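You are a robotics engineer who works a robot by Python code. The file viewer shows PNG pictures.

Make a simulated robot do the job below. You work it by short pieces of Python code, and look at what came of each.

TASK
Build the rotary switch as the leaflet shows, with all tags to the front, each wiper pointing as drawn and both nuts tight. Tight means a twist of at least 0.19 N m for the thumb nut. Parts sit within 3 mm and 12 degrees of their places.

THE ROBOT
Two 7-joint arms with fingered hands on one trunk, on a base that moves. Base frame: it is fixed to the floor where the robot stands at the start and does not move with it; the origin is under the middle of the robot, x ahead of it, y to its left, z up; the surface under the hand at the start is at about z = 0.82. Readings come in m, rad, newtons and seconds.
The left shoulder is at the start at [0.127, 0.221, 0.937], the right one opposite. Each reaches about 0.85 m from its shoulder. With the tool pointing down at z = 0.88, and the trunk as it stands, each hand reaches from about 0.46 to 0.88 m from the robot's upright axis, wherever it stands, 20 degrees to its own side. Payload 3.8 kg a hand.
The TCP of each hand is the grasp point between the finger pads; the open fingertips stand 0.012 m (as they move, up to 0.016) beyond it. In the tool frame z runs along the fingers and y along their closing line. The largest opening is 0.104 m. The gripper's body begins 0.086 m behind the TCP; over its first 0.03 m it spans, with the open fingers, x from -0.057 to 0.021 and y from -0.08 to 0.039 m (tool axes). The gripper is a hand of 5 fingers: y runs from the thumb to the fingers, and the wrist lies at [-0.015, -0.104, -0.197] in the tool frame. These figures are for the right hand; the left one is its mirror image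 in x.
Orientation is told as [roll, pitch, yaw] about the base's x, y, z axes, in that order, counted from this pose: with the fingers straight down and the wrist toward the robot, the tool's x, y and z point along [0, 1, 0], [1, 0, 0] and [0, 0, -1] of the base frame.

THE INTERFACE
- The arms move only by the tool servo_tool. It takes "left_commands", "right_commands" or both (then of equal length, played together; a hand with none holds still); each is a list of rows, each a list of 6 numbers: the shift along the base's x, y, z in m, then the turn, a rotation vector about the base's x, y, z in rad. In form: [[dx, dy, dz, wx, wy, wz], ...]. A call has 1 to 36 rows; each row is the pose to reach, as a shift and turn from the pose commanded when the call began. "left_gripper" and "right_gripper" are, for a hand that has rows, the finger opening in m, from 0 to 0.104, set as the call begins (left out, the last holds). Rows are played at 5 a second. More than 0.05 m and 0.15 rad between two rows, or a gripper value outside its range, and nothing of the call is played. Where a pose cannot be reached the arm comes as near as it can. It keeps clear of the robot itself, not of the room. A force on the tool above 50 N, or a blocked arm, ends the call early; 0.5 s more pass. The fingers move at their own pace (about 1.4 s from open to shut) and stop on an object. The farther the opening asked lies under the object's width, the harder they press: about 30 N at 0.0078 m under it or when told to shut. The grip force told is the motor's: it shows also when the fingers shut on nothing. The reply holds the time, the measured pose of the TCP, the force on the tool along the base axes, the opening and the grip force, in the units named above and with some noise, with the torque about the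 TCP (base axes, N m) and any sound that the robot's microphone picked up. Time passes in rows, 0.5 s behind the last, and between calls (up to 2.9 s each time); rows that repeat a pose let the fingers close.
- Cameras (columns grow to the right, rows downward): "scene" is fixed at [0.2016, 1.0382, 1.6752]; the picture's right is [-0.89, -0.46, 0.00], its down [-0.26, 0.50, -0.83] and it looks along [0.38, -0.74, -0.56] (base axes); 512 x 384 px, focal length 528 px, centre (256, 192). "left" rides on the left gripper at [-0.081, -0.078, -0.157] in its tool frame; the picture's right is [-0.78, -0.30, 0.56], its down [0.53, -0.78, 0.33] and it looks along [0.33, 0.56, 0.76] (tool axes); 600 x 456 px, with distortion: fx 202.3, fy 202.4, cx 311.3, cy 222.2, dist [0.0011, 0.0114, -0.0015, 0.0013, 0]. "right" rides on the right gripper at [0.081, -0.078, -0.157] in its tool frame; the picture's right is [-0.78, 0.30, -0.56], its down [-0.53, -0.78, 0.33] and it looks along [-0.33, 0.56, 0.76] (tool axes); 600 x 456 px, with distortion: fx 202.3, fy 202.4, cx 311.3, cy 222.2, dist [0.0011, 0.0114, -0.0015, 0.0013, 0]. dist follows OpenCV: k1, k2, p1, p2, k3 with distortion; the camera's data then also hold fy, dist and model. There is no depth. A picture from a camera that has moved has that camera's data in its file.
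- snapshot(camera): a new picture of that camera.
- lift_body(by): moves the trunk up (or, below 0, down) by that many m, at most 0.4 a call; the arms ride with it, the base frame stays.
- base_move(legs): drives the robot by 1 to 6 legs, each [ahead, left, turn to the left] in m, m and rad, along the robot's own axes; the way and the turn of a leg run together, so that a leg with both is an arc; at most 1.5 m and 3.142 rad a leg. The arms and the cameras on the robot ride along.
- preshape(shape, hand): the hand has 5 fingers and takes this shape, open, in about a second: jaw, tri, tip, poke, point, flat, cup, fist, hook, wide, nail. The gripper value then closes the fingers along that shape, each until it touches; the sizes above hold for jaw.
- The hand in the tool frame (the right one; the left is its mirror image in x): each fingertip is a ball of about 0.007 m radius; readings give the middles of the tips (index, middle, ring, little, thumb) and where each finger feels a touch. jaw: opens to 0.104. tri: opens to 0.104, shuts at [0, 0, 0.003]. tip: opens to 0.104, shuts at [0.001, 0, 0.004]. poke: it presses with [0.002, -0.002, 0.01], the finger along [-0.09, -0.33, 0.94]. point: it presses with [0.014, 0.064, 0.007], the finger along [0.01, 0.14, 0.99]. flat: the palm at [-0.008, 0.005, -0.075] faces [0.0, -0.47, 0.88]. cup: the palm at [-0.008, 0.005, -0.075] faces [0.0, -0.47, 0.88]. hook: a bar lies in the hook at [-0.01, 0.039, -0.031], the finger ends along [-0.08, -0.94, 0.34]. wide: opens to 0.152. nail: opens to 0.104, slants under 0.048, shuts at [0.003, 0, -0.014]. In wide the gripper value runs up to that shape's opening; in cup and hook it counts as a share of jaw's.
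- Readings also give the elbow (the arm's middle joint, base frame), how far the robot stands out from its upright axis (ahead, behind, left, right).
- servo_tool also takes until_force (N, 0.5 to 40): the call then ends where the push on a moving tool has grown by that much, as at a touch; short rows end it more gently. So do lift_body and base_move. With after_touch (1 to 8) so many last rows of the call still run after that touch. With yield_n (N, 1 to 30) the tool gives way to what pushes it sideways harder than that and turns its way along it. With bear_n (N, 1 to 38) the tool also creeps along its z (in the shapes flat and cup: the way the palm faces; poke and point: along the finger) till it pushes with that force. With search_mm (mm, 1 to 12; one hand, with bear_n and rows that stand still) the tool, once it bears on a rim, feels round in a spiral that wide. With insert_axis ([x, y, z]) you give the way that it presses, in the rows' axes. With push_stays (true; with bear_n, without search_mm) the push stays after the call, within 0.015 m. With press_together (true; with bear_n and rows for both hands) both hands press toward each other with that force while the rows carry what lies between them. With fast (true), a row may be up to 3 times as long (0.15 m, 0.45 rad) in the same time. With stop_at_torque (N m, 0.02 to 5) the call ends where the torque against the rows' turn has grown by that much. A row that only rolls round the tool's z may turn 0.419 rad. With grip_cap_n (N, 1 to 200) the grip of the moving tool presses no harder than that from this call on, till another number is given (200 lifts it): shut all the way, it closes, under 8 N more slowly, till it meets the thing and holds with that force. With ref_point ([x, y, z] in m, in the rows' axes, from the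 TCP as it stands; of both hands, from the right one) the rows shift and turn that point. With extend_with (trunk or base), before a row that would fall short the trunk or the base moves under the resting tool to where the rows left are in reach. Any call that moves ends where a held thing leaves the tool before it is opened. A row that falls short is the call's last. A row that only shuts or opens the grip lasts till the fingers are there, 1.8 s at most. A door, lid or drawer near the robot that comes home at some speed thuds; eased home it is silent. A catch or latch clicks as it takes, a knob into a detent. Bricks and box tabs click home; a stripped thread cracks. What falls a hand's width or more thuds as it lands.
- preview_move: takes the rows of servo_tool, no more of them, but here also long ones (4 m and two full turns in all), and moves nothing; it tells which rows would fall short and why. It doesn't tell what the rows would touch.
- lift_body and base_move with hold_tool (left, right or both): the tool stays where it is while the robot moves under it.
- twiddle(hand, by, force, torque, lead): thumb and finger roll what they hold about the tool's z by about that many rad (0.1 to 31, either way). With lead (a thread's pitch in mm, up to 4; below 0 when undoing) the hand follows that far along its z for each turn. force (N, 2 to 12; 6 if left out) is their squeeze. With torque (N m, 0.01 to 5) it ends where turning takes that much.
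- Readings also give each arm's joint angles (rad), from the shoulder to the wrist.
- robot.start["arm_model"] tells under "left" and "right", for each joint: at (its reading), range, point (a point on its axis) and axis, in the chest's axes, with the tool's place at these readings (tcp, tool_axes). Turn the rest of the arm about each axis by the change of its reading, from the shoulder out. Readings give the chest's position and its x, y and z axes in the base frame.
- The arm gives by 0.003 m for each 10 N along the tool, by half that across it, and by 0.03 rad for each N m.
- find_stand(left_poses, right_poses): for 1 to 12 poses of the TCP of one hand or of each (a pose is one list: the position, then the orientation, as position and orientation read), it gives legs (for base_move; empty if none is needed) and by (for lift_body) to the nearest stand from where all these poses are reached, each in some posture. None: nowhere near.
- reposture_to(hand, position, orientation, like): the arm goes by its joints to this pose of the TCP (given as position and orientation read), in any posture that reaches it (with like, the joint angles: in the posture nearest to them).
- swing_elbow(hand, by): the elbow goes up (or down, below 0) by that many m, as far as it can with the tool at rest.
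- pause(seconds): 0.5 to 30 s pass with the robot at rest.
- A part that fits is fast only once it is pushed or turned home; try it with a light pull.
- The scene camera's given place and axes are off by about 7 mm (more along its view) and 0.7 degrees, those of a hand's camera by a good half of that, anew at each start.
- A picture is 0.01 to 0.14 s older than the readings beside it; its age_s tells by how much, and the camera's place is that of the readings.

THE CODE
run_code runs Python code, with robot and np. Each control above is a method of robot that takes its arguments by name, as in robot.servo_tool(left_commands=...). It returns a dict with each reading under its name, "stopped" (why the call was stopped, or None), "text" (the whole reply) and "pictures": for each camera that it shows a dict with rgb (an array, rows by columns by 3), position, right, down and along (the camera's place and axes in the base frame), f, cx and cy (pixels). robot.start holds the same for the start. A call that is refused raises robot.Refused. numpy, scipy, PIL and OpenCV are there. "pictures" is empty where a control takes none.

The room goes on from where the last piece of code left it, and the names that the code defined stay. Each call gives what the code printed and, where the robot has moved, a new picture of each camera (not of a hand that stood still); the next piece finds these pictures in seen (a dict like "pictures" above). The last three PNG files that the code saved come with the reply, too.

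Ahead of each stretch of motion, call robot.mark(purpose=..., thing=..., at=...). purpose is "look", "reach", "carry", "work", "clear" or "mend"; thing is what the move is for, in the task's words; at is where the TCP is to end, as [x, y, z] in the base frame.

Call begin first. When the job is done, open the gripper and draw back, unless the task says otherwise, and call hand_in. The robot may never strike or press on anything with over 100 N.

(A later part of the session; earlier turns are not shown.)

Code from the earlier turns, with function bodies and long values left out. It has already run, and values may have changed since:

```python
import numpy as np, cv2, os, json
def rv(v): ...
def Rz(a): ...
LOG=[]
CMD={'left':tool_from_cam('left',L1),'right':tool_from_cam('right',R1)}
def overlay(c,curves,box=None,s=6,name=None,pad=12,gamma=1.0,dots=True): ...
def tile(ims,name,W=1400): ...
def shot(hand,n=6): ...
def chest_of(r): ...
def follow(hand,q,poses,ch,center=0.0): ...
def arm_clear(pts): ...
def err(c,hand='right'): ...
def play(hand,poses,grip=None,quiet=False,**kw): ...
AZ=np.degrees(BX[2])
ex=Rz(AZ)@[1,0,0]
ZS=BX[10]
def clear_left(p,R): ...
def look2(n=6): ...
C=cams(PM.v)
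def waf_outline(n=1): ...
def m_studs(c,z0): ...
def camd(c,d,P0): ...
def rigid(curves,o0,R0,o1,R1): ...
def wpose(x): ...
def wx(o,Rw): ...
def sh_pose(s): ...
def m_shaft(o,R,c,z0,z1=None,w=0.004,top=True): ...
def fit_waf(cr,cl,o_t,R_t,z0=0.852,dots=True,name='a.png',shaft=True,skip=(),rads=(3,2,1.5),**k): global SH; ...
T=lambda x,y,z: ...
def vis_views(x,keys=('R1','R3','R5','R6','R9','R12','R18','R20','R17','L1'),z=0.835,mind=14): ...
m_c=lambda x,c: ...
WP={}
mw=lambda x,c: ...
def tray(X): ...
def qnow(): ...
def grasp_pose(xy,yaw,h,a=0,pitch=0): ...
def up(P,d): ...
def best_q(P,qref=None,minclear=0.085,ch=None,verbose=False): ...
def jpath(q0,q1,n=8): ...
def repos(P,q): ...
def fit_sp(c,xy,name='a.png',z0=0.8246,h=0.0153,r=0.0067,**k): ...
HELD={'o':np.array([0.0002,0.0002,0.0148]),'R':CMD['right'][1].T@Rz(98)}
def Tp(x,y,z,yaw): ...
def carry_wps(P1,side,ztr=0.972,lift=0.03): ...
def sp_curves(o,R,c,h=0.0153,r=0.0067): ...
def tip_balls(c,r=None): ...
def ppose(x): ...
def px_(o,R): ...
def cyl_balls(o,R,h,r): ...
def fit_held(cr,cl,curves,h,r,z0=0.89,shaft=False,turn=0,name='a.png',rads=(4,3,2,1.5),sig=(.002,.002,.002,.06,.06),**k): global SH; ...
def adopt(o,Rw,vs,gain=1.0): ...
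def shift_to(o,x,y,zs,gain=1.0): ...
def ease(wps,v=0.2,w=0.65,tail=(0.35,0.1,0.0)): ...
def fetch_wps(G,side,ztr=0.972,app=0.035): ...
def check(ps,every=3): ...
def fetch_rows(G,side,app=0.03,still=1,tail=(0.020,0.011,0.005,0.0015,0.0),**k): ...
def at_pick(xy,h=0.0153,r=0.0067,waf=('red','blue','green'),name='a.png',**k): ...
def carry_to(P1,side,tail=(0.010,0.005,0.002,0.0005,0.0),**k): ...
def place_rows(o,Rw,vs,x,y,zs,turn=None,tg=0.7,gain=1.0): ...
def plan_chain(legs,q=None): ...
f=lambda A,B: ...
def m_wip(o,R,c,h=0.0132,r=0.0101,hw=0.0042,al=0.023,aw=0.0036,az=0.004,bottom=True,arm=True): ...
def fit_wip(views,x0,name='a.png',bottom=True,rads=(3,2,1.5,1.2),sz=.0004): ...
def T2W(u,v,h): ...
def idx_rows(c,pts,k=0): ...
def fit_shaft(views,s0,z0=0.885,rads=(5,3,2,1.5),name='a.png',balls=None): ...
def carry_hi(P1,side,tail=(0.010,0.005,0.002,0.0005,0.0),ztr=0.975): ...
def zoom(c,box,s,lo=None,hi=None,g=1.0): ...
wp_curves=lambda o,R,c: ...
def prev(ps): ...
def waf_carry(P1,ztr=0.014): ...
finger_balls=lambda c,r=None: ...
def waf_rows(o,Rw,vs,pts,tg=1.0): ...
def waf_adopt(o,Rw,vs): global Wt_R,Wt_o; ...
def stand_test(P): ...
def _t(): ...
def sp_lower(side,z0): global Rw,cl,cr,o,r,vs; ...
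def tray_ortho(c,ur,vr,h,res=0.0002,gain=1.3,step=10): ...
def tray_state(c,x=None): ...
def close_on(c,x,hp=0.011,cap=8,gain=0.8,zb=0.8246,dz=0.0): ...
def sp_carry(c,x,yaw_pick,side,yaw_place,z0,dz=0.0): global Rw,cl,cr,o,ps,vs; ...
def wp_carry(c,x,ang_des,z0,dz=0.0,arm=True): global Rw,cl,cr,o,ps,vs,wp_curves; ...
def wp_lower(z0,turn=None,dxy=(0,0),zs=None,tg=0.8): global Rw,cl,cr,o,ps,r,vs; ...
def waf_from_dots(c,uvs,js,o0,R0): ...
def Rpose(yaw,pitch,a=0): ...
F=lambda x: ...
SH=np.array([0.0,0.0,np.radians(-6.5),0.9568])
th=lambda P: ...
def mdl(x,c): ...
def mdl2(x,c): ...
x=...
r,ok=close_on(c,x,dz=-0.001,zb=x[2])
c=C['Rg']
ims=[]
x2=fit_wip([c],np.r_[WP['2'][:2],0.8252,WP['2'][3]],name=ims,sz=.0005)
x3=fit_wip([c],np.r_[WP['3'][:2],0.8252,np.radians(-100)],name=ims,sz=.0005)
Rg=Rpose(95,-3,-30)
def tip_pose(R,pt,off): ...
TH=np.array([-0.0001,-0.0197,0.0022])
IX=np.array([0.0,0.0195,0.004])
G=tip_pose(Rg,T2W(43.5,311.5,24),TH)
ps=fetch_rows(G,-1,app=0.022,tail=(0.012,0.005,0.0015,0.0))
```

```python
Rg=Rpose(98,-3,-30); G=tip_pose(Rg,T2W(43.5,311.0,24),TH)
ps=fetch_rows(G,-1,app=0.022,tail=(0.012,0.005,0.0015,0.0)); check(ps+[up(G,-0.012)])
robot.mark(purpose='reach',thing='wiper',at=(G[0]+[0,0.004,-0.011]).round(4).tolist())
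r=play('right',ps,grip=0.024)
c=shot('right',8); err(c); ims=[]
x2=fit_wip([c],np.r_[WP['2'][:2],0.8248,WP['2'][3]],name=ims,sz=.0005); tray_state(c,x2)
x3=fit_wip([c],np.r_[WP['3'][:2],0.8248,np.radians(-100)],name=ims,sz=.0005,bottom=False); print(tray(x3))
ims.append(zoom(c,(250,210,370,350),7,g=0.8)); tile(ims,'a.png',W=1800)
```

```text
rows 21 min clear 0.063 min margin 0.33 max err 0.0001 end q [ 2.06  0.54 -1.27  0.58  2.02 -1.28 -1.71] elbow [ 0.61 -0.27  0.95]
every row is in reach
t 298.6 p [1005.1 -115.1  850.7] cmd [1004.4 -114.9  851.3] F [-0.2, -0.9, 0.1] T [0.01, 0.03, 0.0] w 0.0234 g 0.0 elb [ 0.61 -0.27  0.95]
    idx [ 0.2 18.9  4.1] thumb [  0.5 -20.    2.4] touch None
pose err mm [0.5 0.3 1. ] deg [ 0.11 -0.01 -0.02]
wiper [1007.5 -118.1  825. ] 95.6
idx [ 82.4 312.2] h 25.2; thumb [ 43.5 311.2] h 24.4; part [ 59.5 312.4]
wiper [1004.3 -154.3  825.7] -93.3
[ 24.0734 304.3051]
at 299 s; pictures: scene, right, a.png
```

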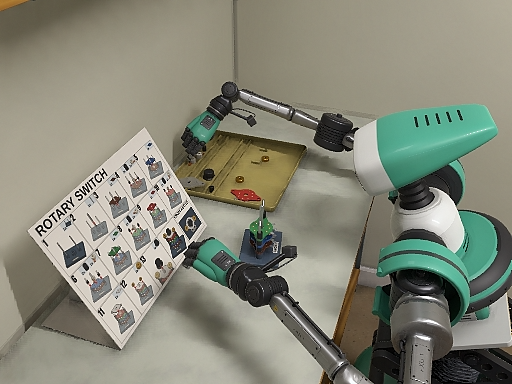

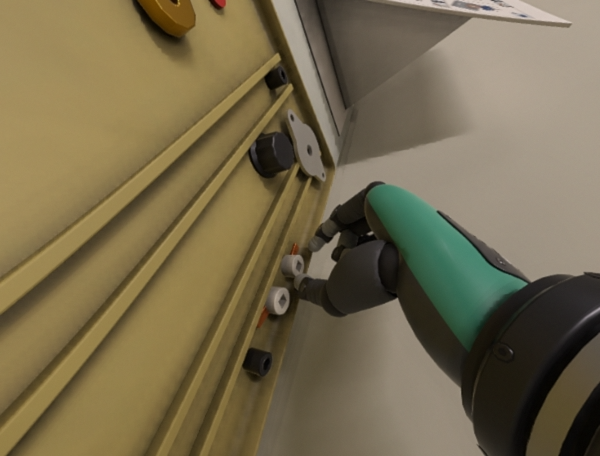

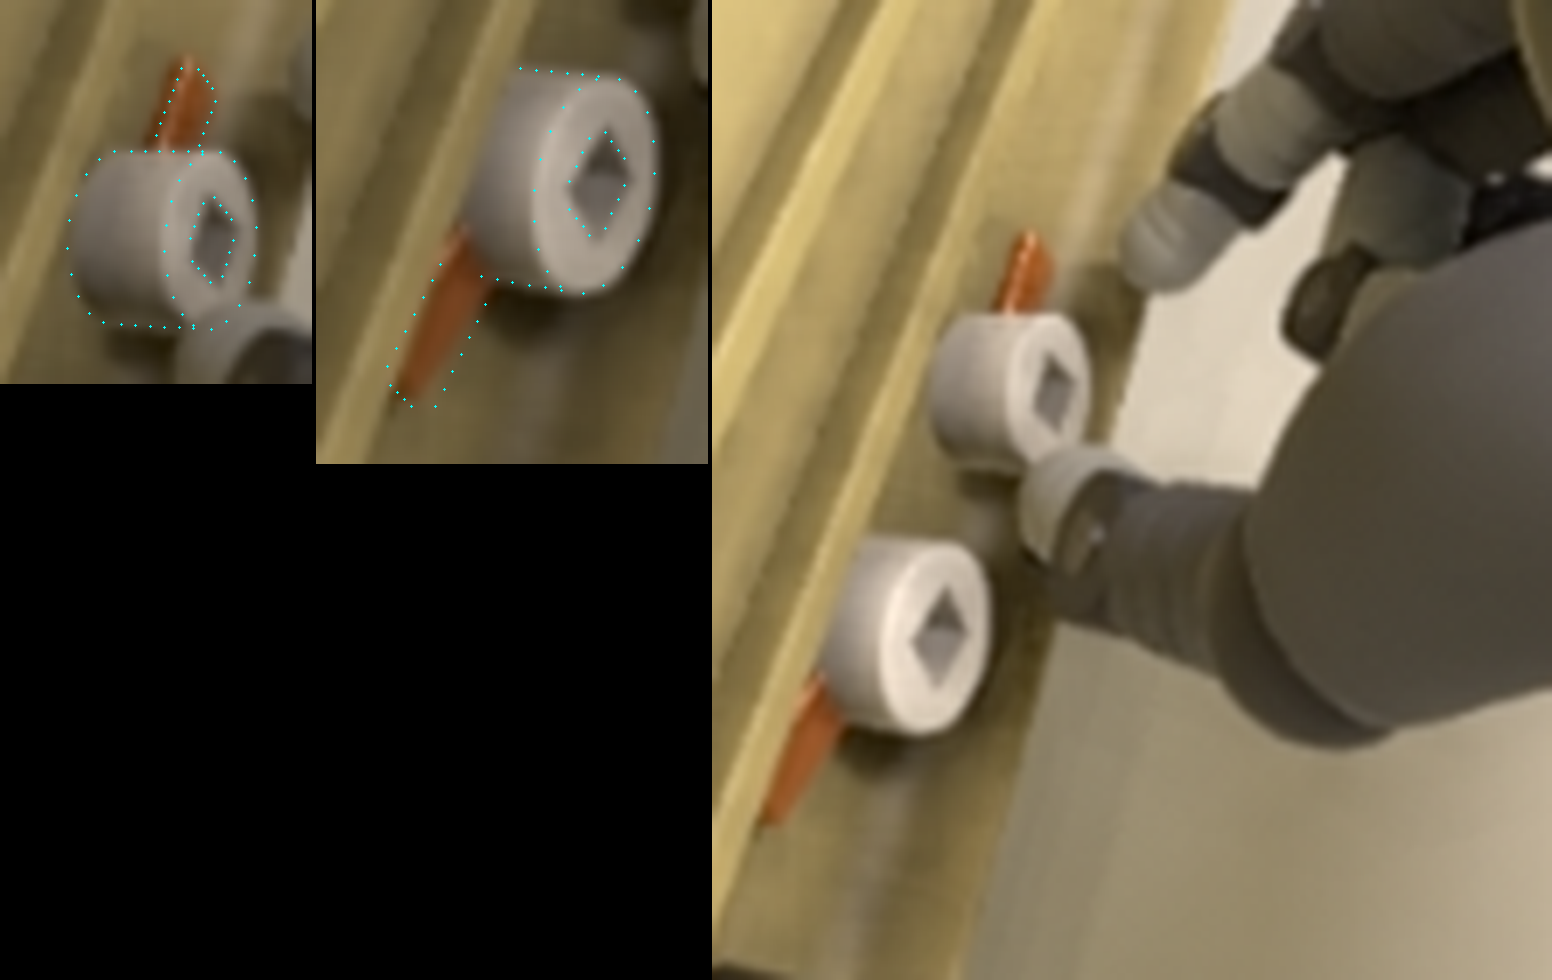

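```python
pts=[(43.3,312.2,21.5),(43.3,312.4,19),(43.4,312.5,18.2),(45.5,312.5,18.2),(48.5,312.5,18.2),(51,312.5,18.2),(51.8,312.5,18.2),(50.3,312,18.2),(49.2,311.5,17),(49,311.3,14.8),(49,311.3,13.7),(49,311.3,13.4)]
ps=idx_rows(c,pts,k=4)
robot.mark(purpose='reach',thing='wiper',at=ps[-1][0].round(4).tolist())
r=play('right',ps,until_force=2.5)
c=shot('right',8); err(c); ims=[]
x2=fit_wip([c],np.r_[T2W(66,312,0)[:2],0.8250,x2[3]],name=ims,sz=.0005,rads=(4,3,2,1.5,1.2)); tray_state(c,x2)
x3=fit_wip([c],np.r_[x3[:2],0.8252,np.radians(-100)],name=ims,sz=.0005,bottom=False); print(tray(x3))
ims.append(zoom(c,(250,210,370,350),7,g=0.8)); tile(ims,'a.png',W=1800)
```

```text
t 301.3 p [1004.2 -108.7  839.3] cmd [1003.7 -109.5  840.2] F [-0.2, 0.8, 0.4] T [0.02, -0.02, 0.02] w 0.0234 g 0.1 elb [ 0.61 -0.27  0.95]
    idx [ 0.2 18.9  4.1] thumb [  0.5 -20.    2.4] touch None
pose err mm [0.2 1.7 1. ] deg [0.17 0.03 0.02]
wiper [1005.8 -107.5  824.8] 95.4
idx [ 89.4 312.2] h 14.2; thumb [ 50.4 311.2] h 13.4; part [ 70.2 312.2]
wiper [1002.5 -152.8  826.1] -102.8
[ 25.7964 302.6795]
at 301 s; pictures: scene, right, a.png
```

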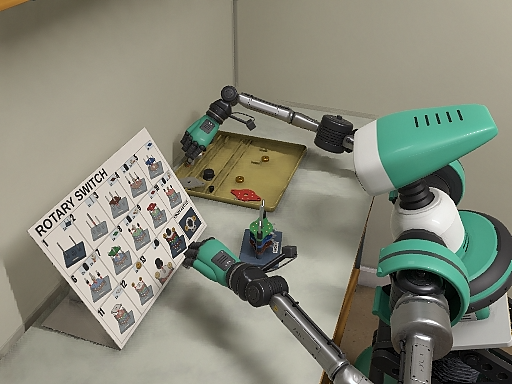

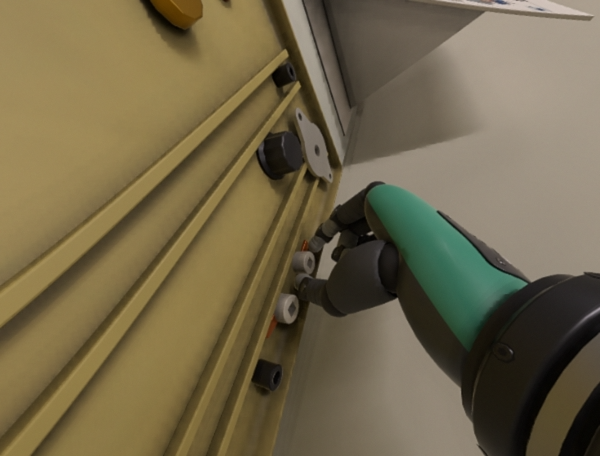

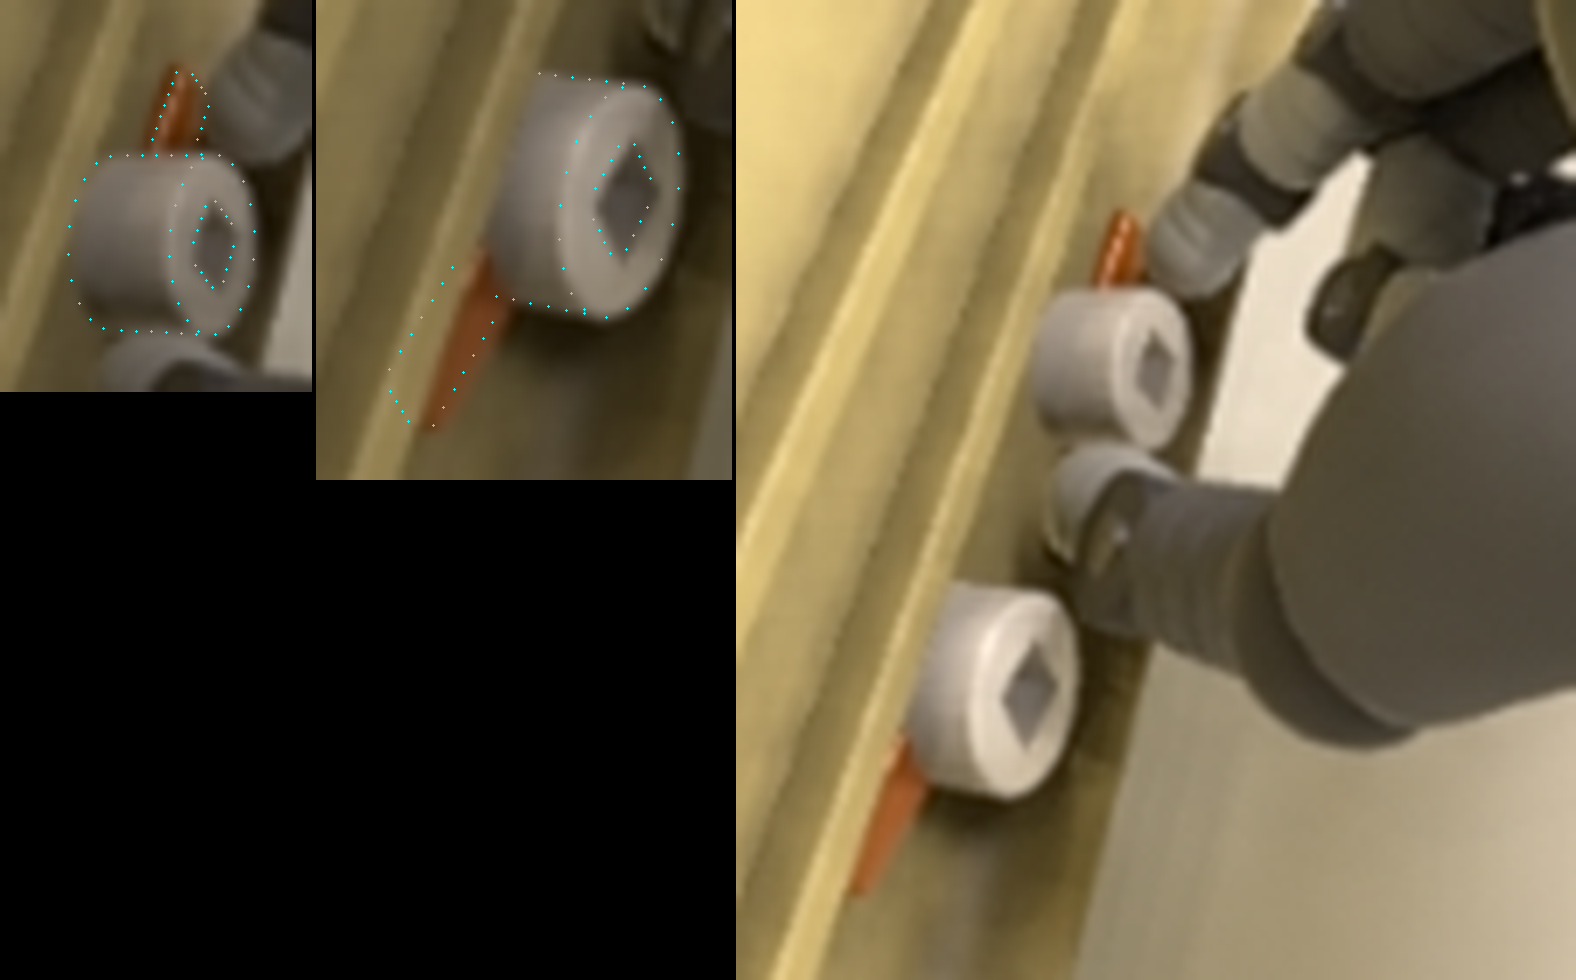

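```python
WP['3']=x3.copy()
r,ok=close_on(c,x2,dz=-0.0013,zb=x2[2]); HELD['R']=CMD['right'][1].T@rv([0,0,x2[3]]); print(ok,HELD['o'].round(4))
c=shot('right',8); err(c); p,R=c['tool']; ims=[]
xx=fit_wip([c],x2,name=ims,sz=.0005); tray_state(c,xx)
ims.append(zoom(c,(250,210,370,350),7,g=0.8)); tile(ims,'a.png',W=1800)
```

```text
t 302.2 p [1003.  -108.1  839.7] cmd [1003.7 -109.5  838.9] F [0.3, -1.1, -0.3] T [-0.03, 0.0, 0.0] w 0.0182 g 8.1 elb [ 0.62 -0.27  0.95]
    idx [-0.2 15.3  3.7] thumb [ -0.6 -15.    3.7] touch [[0.0003, 0.0103, 0.0043], None, None, None, [0.0001, -0.0091, 0.0035]]
True [ 0.0059 -0.0009  0.0139]
pose err mm [-0.2  1.2  0.8] deg [ 0.1  -0.01  0.03]
wiper [1005.9 -107.1  824.5] 96.6
idx [ 85.2 311.9] h 13.1; thumb [ 54.9 312.3] h 11.7; part [ 70.6 312.3]
at 302 s; pictures: scene, right, a.png
```

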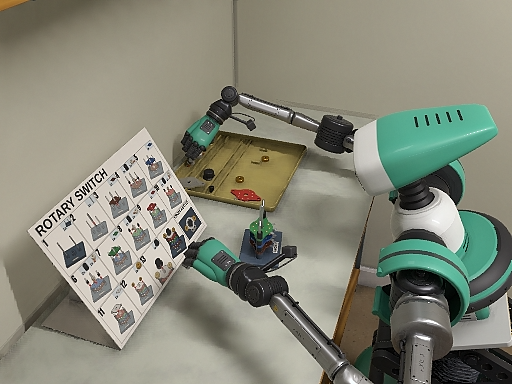

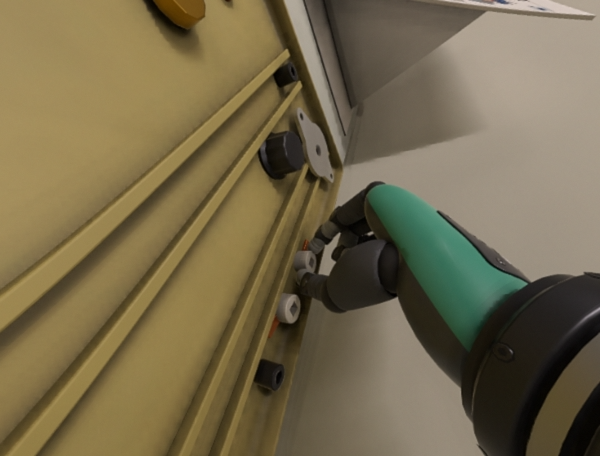

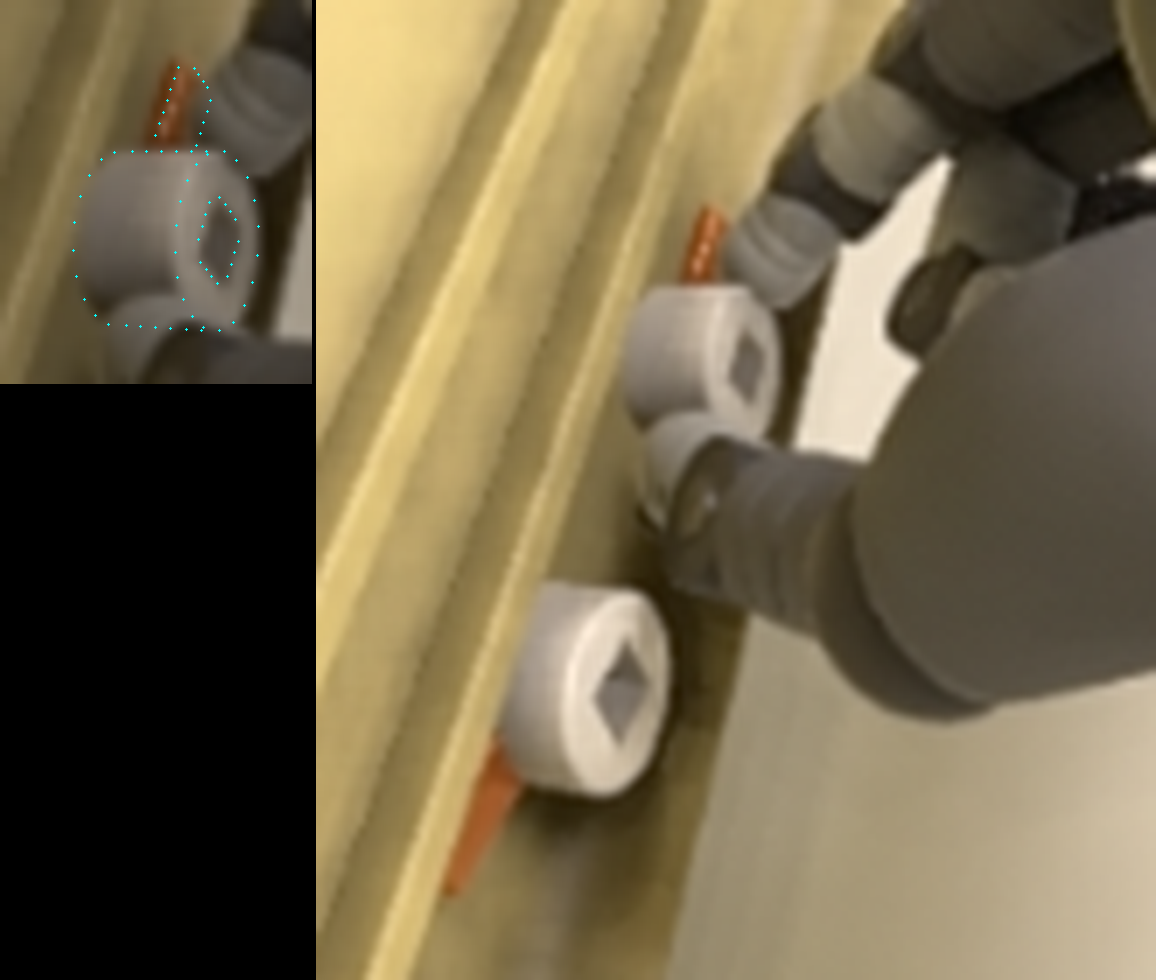

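```python
HELD['o']=R.T@(xx[:3]-p); HELD['R']=R.T@rv([0,0,np.radians(96.5)])
print(SH)
P1=Tp(SH[0]*1000,SH[1]*1000,SH[3]+0.005,AZ+90-4); ps=carry_to(P1,0,ztr=0.975); t=prev(ps+[up(ps[-1],-0.017)])
o_=follow('right',qnow(),ps,chest_of(LOG[-1])); cl_=min(arm_clear(k[2]) for k in o_); print(t,'clear',round(cl_,3),len(ps),'left',min(clear_left(*k) for k in ps))
if 'every row' in t and cl_>0.04:
    robot.mark(purpose='carry',thing='wiper',at=P1[0].round(4).tolist())
    r=play('right',ps); cr,cl=look2(); wp_curves=lambda o,R,c:m_wip(o,R,c,arm=True,hw=0.004)
    o,Rw,vs=fit_held(cr,cl,wp_curves,0.0132,0.0101,shaft=True,turn=0.12,z0=0.908,minG=2.5)
```

```text
[ 0.      0.     -0.1134  0.9568]
every row is in reach clear 0.068 20 left 0.089
t 306.6 p [634.5 150.2 976.4] cmd [633.8 150.1 977.1] F [0.3, 0.3, -0.7] T [-0.03, -0.04, 0.03] w 0.0176 g 8.0 elb [ 0.59 -0.3   1.04]
    idx [ 1.5 15.7  4.2] thumb [  0.8 -14.6   2.8] touch [[0.0006, 0.012, 0.0037], None, None, None, [0.0017, -0.0093, 0.003]]
refine n 6 [ 0.4 -1.1 -1.2 -1.   1.  -0.6] rms 0.16
refine n 29 [ 1.  -0.6  0.9  0.3 -0.4 -1.4] rms 0.06
part mm [  0.6   1.  961.1] tilt/turn deg [ 2.8  1.6 83.9] shaft top [-0.2 -0.1] turn -8.1 z 0.9568
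in tool [ 5.3  1.2 15.7]
pose err mm [ 0.3 -1.4  0.1] deg [0.31 0.   0.  ]
at 307 s; pictures: scene, right, a.png
```

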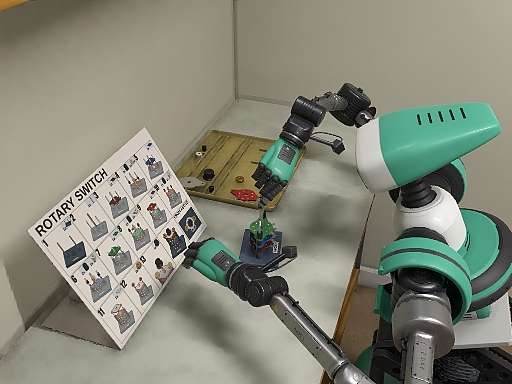

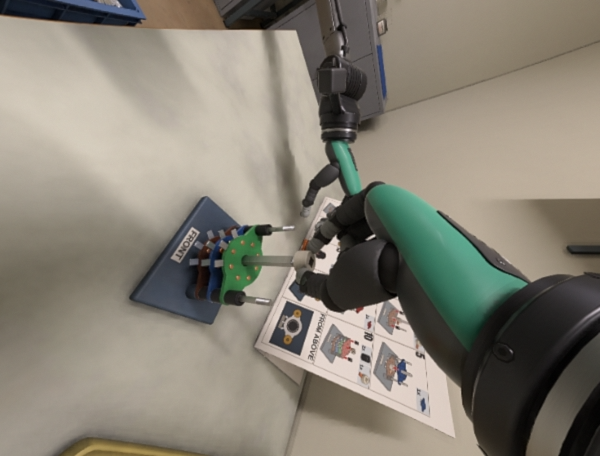

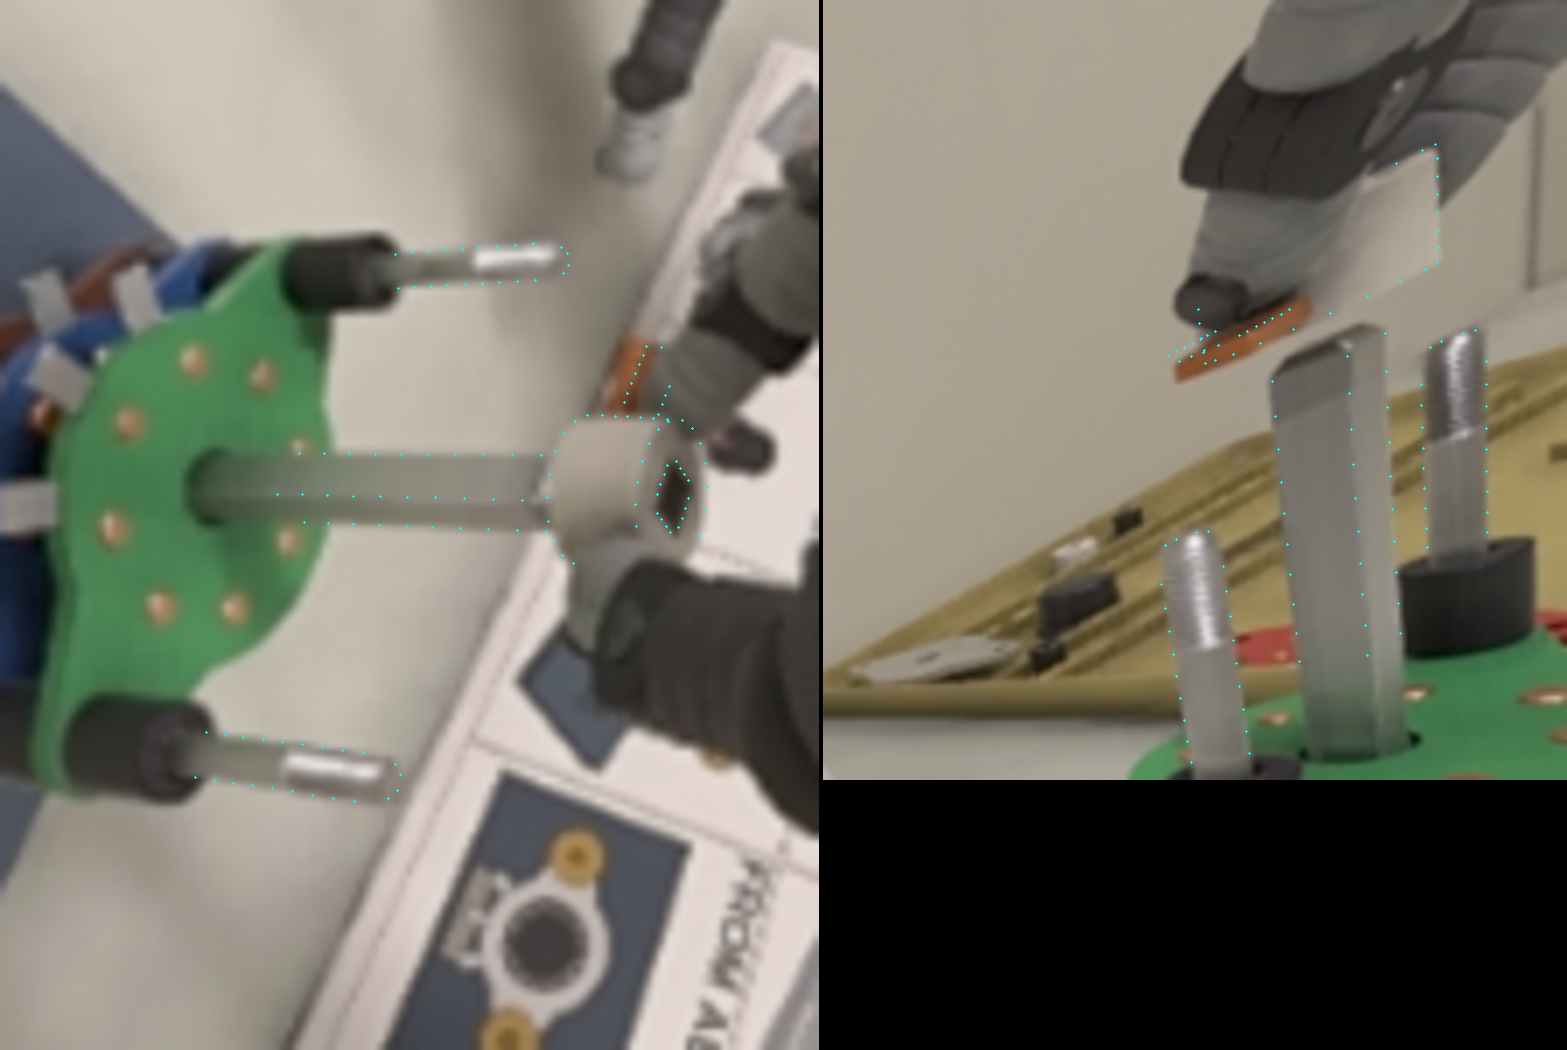

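```python
p,R=vs[0]['tool']; H0=dict(HELD); SH0=SH.copy()
HELD['o']=R.T@(o-p); HELD['R']=R.T@rv(ex*np.radians(-7))@Rw
o,Rw,vs=fit_held(cr,cl,wp_curves,0.0132,0.0101,shaft=True,turn=0.12,z0=0.908,minG=2.5,rads=(3,2,1.5,1.2))
ims=[overlay(v,wp_curves(o,Rw,v),s=12,pad=10,gamma=0.7) for v in vs]; tile(ims,'b.png',W=1900)
```

```text
part mm [  2.5   1.6 960.6] tilt/turn deg [ 0.1  3.  91.5] shaft top [-0.3 -0.2] turn -7.6 z 0.9570
in tool [ 4.7  1.6 17.5]
pose err mm [ 0.7 -1.1  0.9] deg [0.3  0.02 0.01]
at 307 s; pictures: a.png, b.png
```

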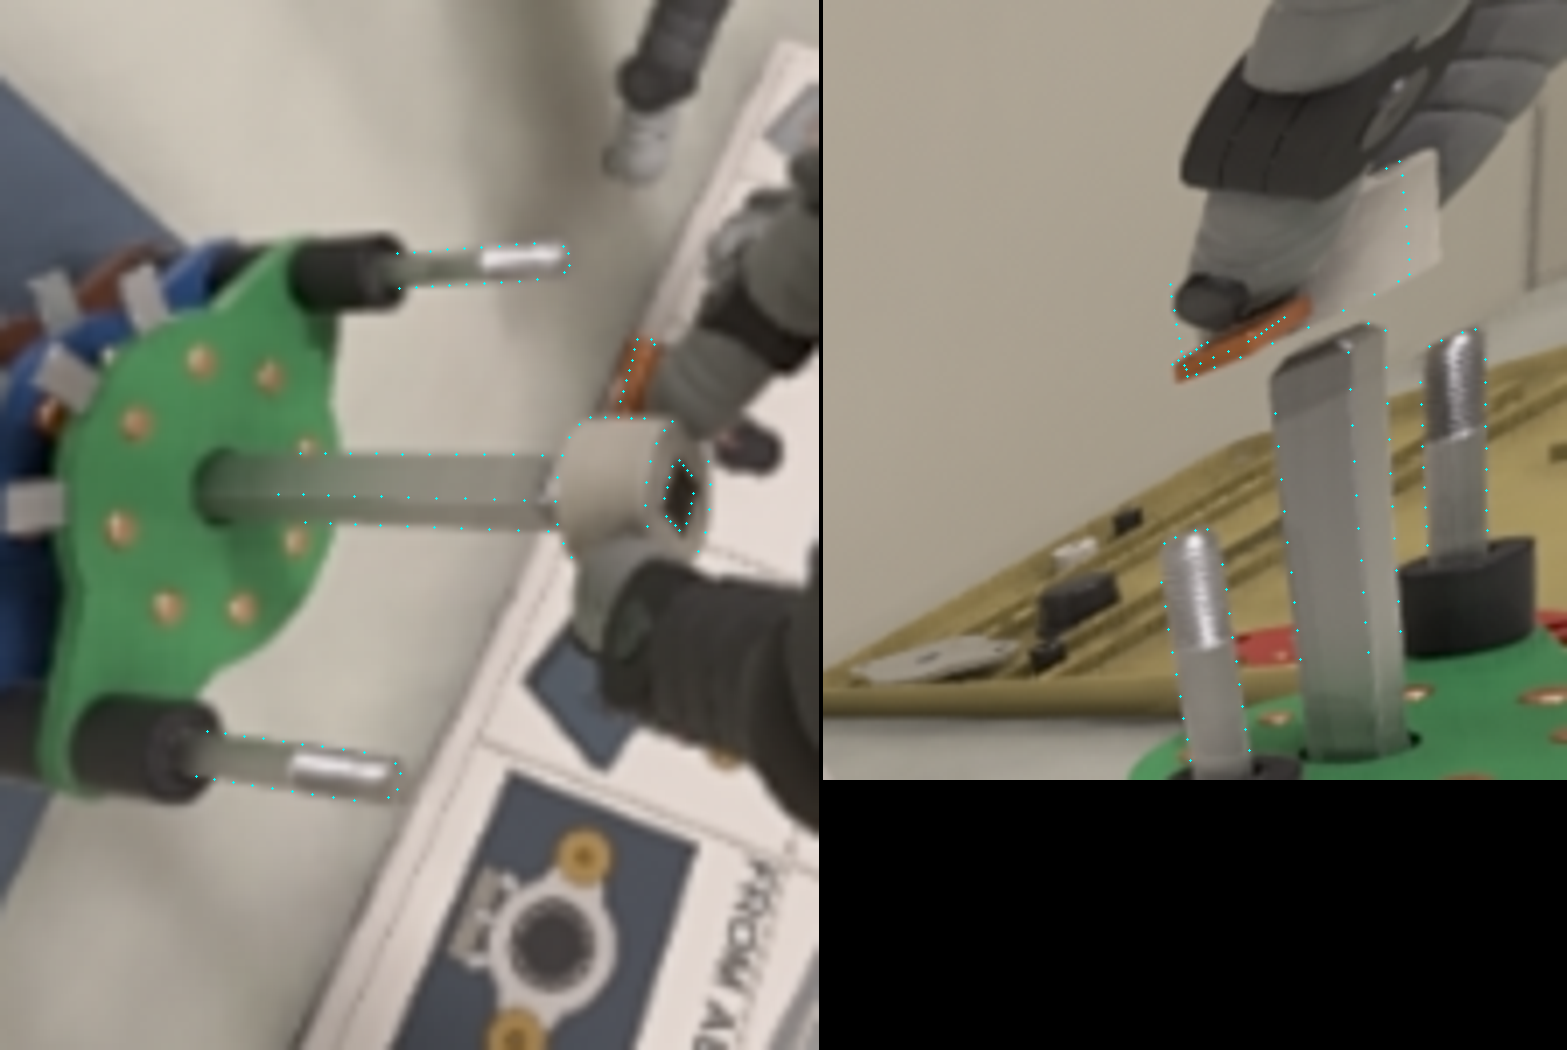

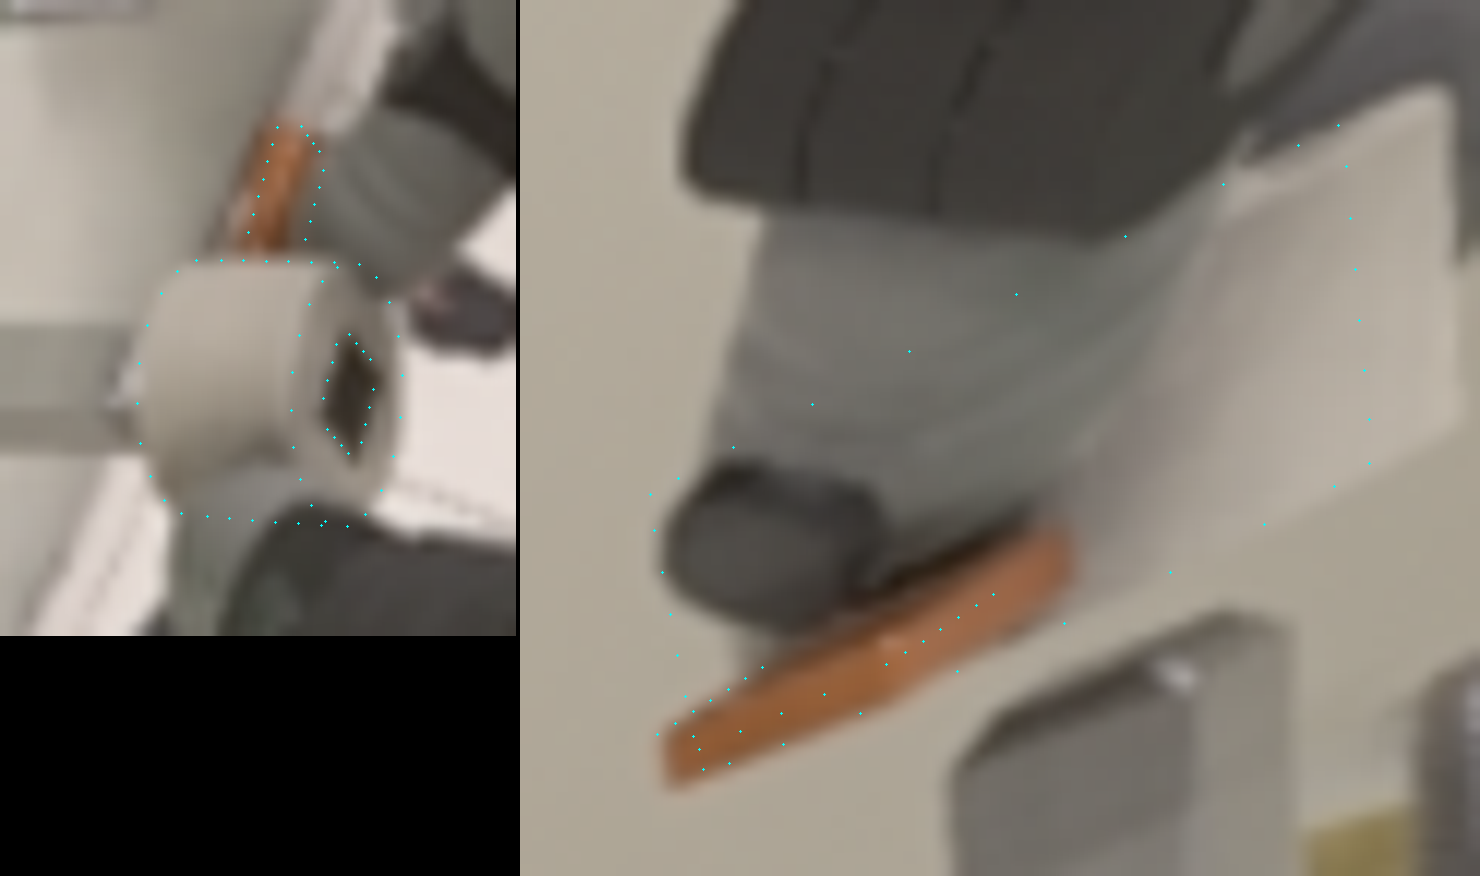

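```python
HELD.update(H0); SH=SH0.copy()
wp_curves=lambda o,R,c:m_wip(o,R,c,arm=True,hw=0.004,az=0.0029)
o,Rw,vs=fit_held(cr,cl,wp_curves,0.0132,0.0101,shaft=True,turn=0.1,z0=0.908,minG=2.5,rads=(4,3,2,1.5,1.2))
ims=[overlay(v,wp_curves(o,Rw,v),s=12,pad=10,gamma=0.7) for v in vs]; tile(ims,'a.png',W=1900)
```

```text
part mm [  0.4   0.5 960.8] tilt/turn deg [-0.2  2.4 96.4] shaft top [-0.3 -0.2] turn -7.5 z 0.9568
in tool [ 5.5  0.7 15.7]
pose err mm [ 0.4 -1.3  0. ] deg [0.3  0.   0.01]
at 307 s; pictures: a.png
```

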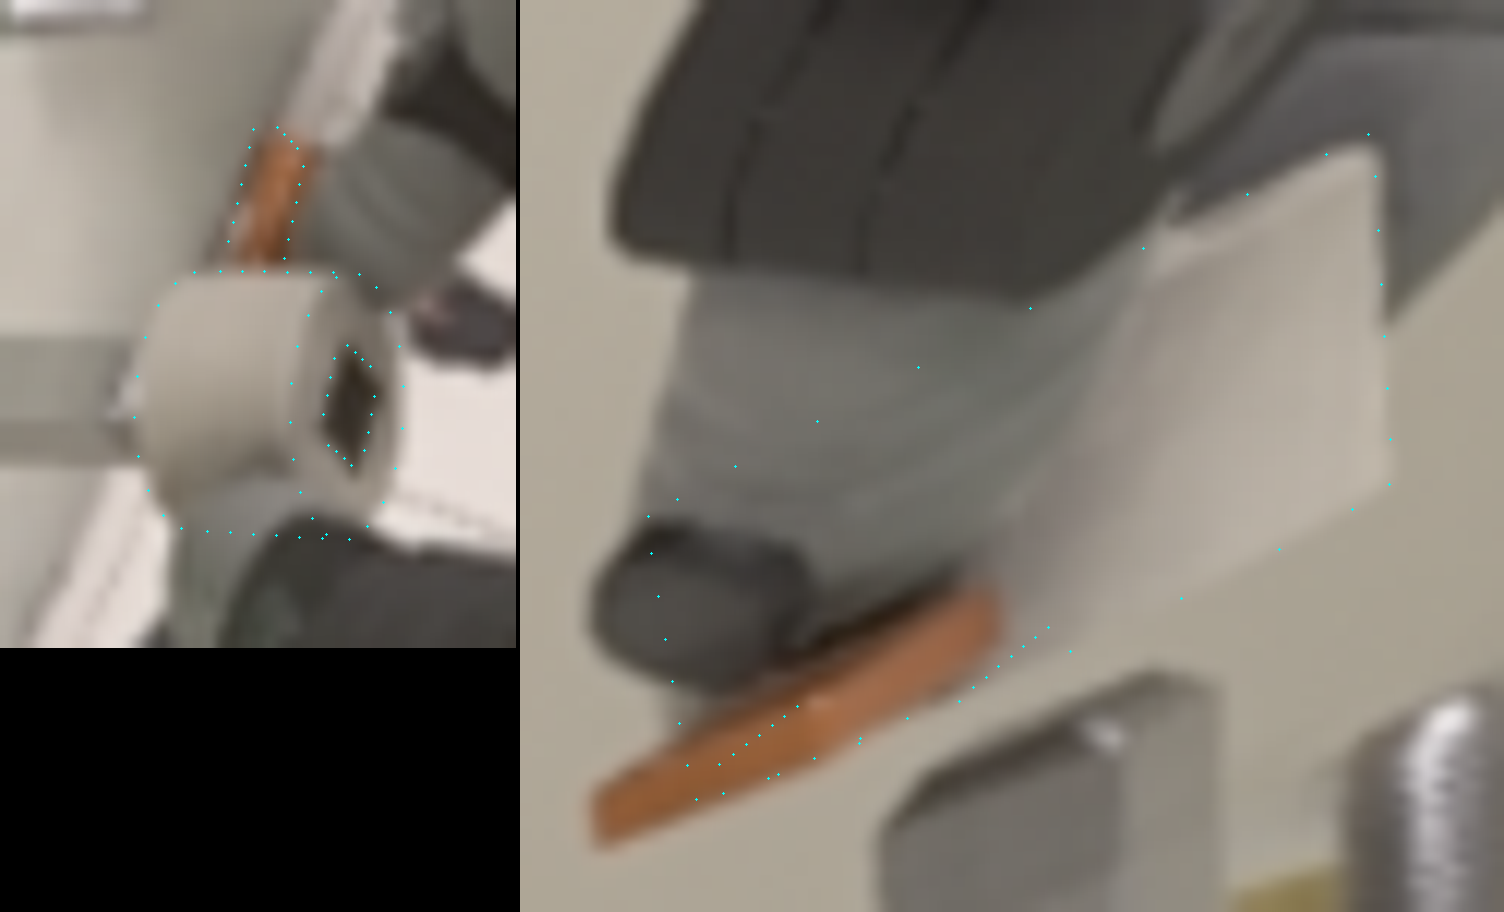

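```python
Rw=rv(Rw[:,2]*np.radians(-11))@Rw
wp_curves=lambda o,R,c:m_wip(o,R,c,arm=True,hw=0.004,az=0.0033)
wp_lower(0.908,tg=0.6)
```

```text
t 308.6 p [633.5 148.8 961.1] cmd [633.  149.  960.9] F [-0.1, 0.3, -0.1] T [0.02, 0.0, -0.01] w 0.0176 g 8.3 elb [ 0.58 -0.3   1.03]
    idx [ 1.5 15.7  4.2] thumb [  0.8 -14.6   2.8] touch [[0.0005, 0.0122, 0.0034], None, None, None, [-0.0001, -0.0087, 0.0027]]
refine n 5 [ 0.4 -0.8 -0.  -0.1 -0.  -0.8] rms 0.1
refine n 29 [ 1.2 -0.6  0.8  0.2 -0.2 -1.3] rms 0.07
part mm [  0.    0.2 945.1] tilt/turn deg [ 1.1  0.4 83.7] shaft top [-0.  -0.1] turn -6.3 z 0.9568
in tool [ 5.4  0.8 15.6]
pose err mm [ 0.5 -0.9  0.2] deg [0.1  0.01 0.03]
at 309 s; pictures: scene, right, a.png
```

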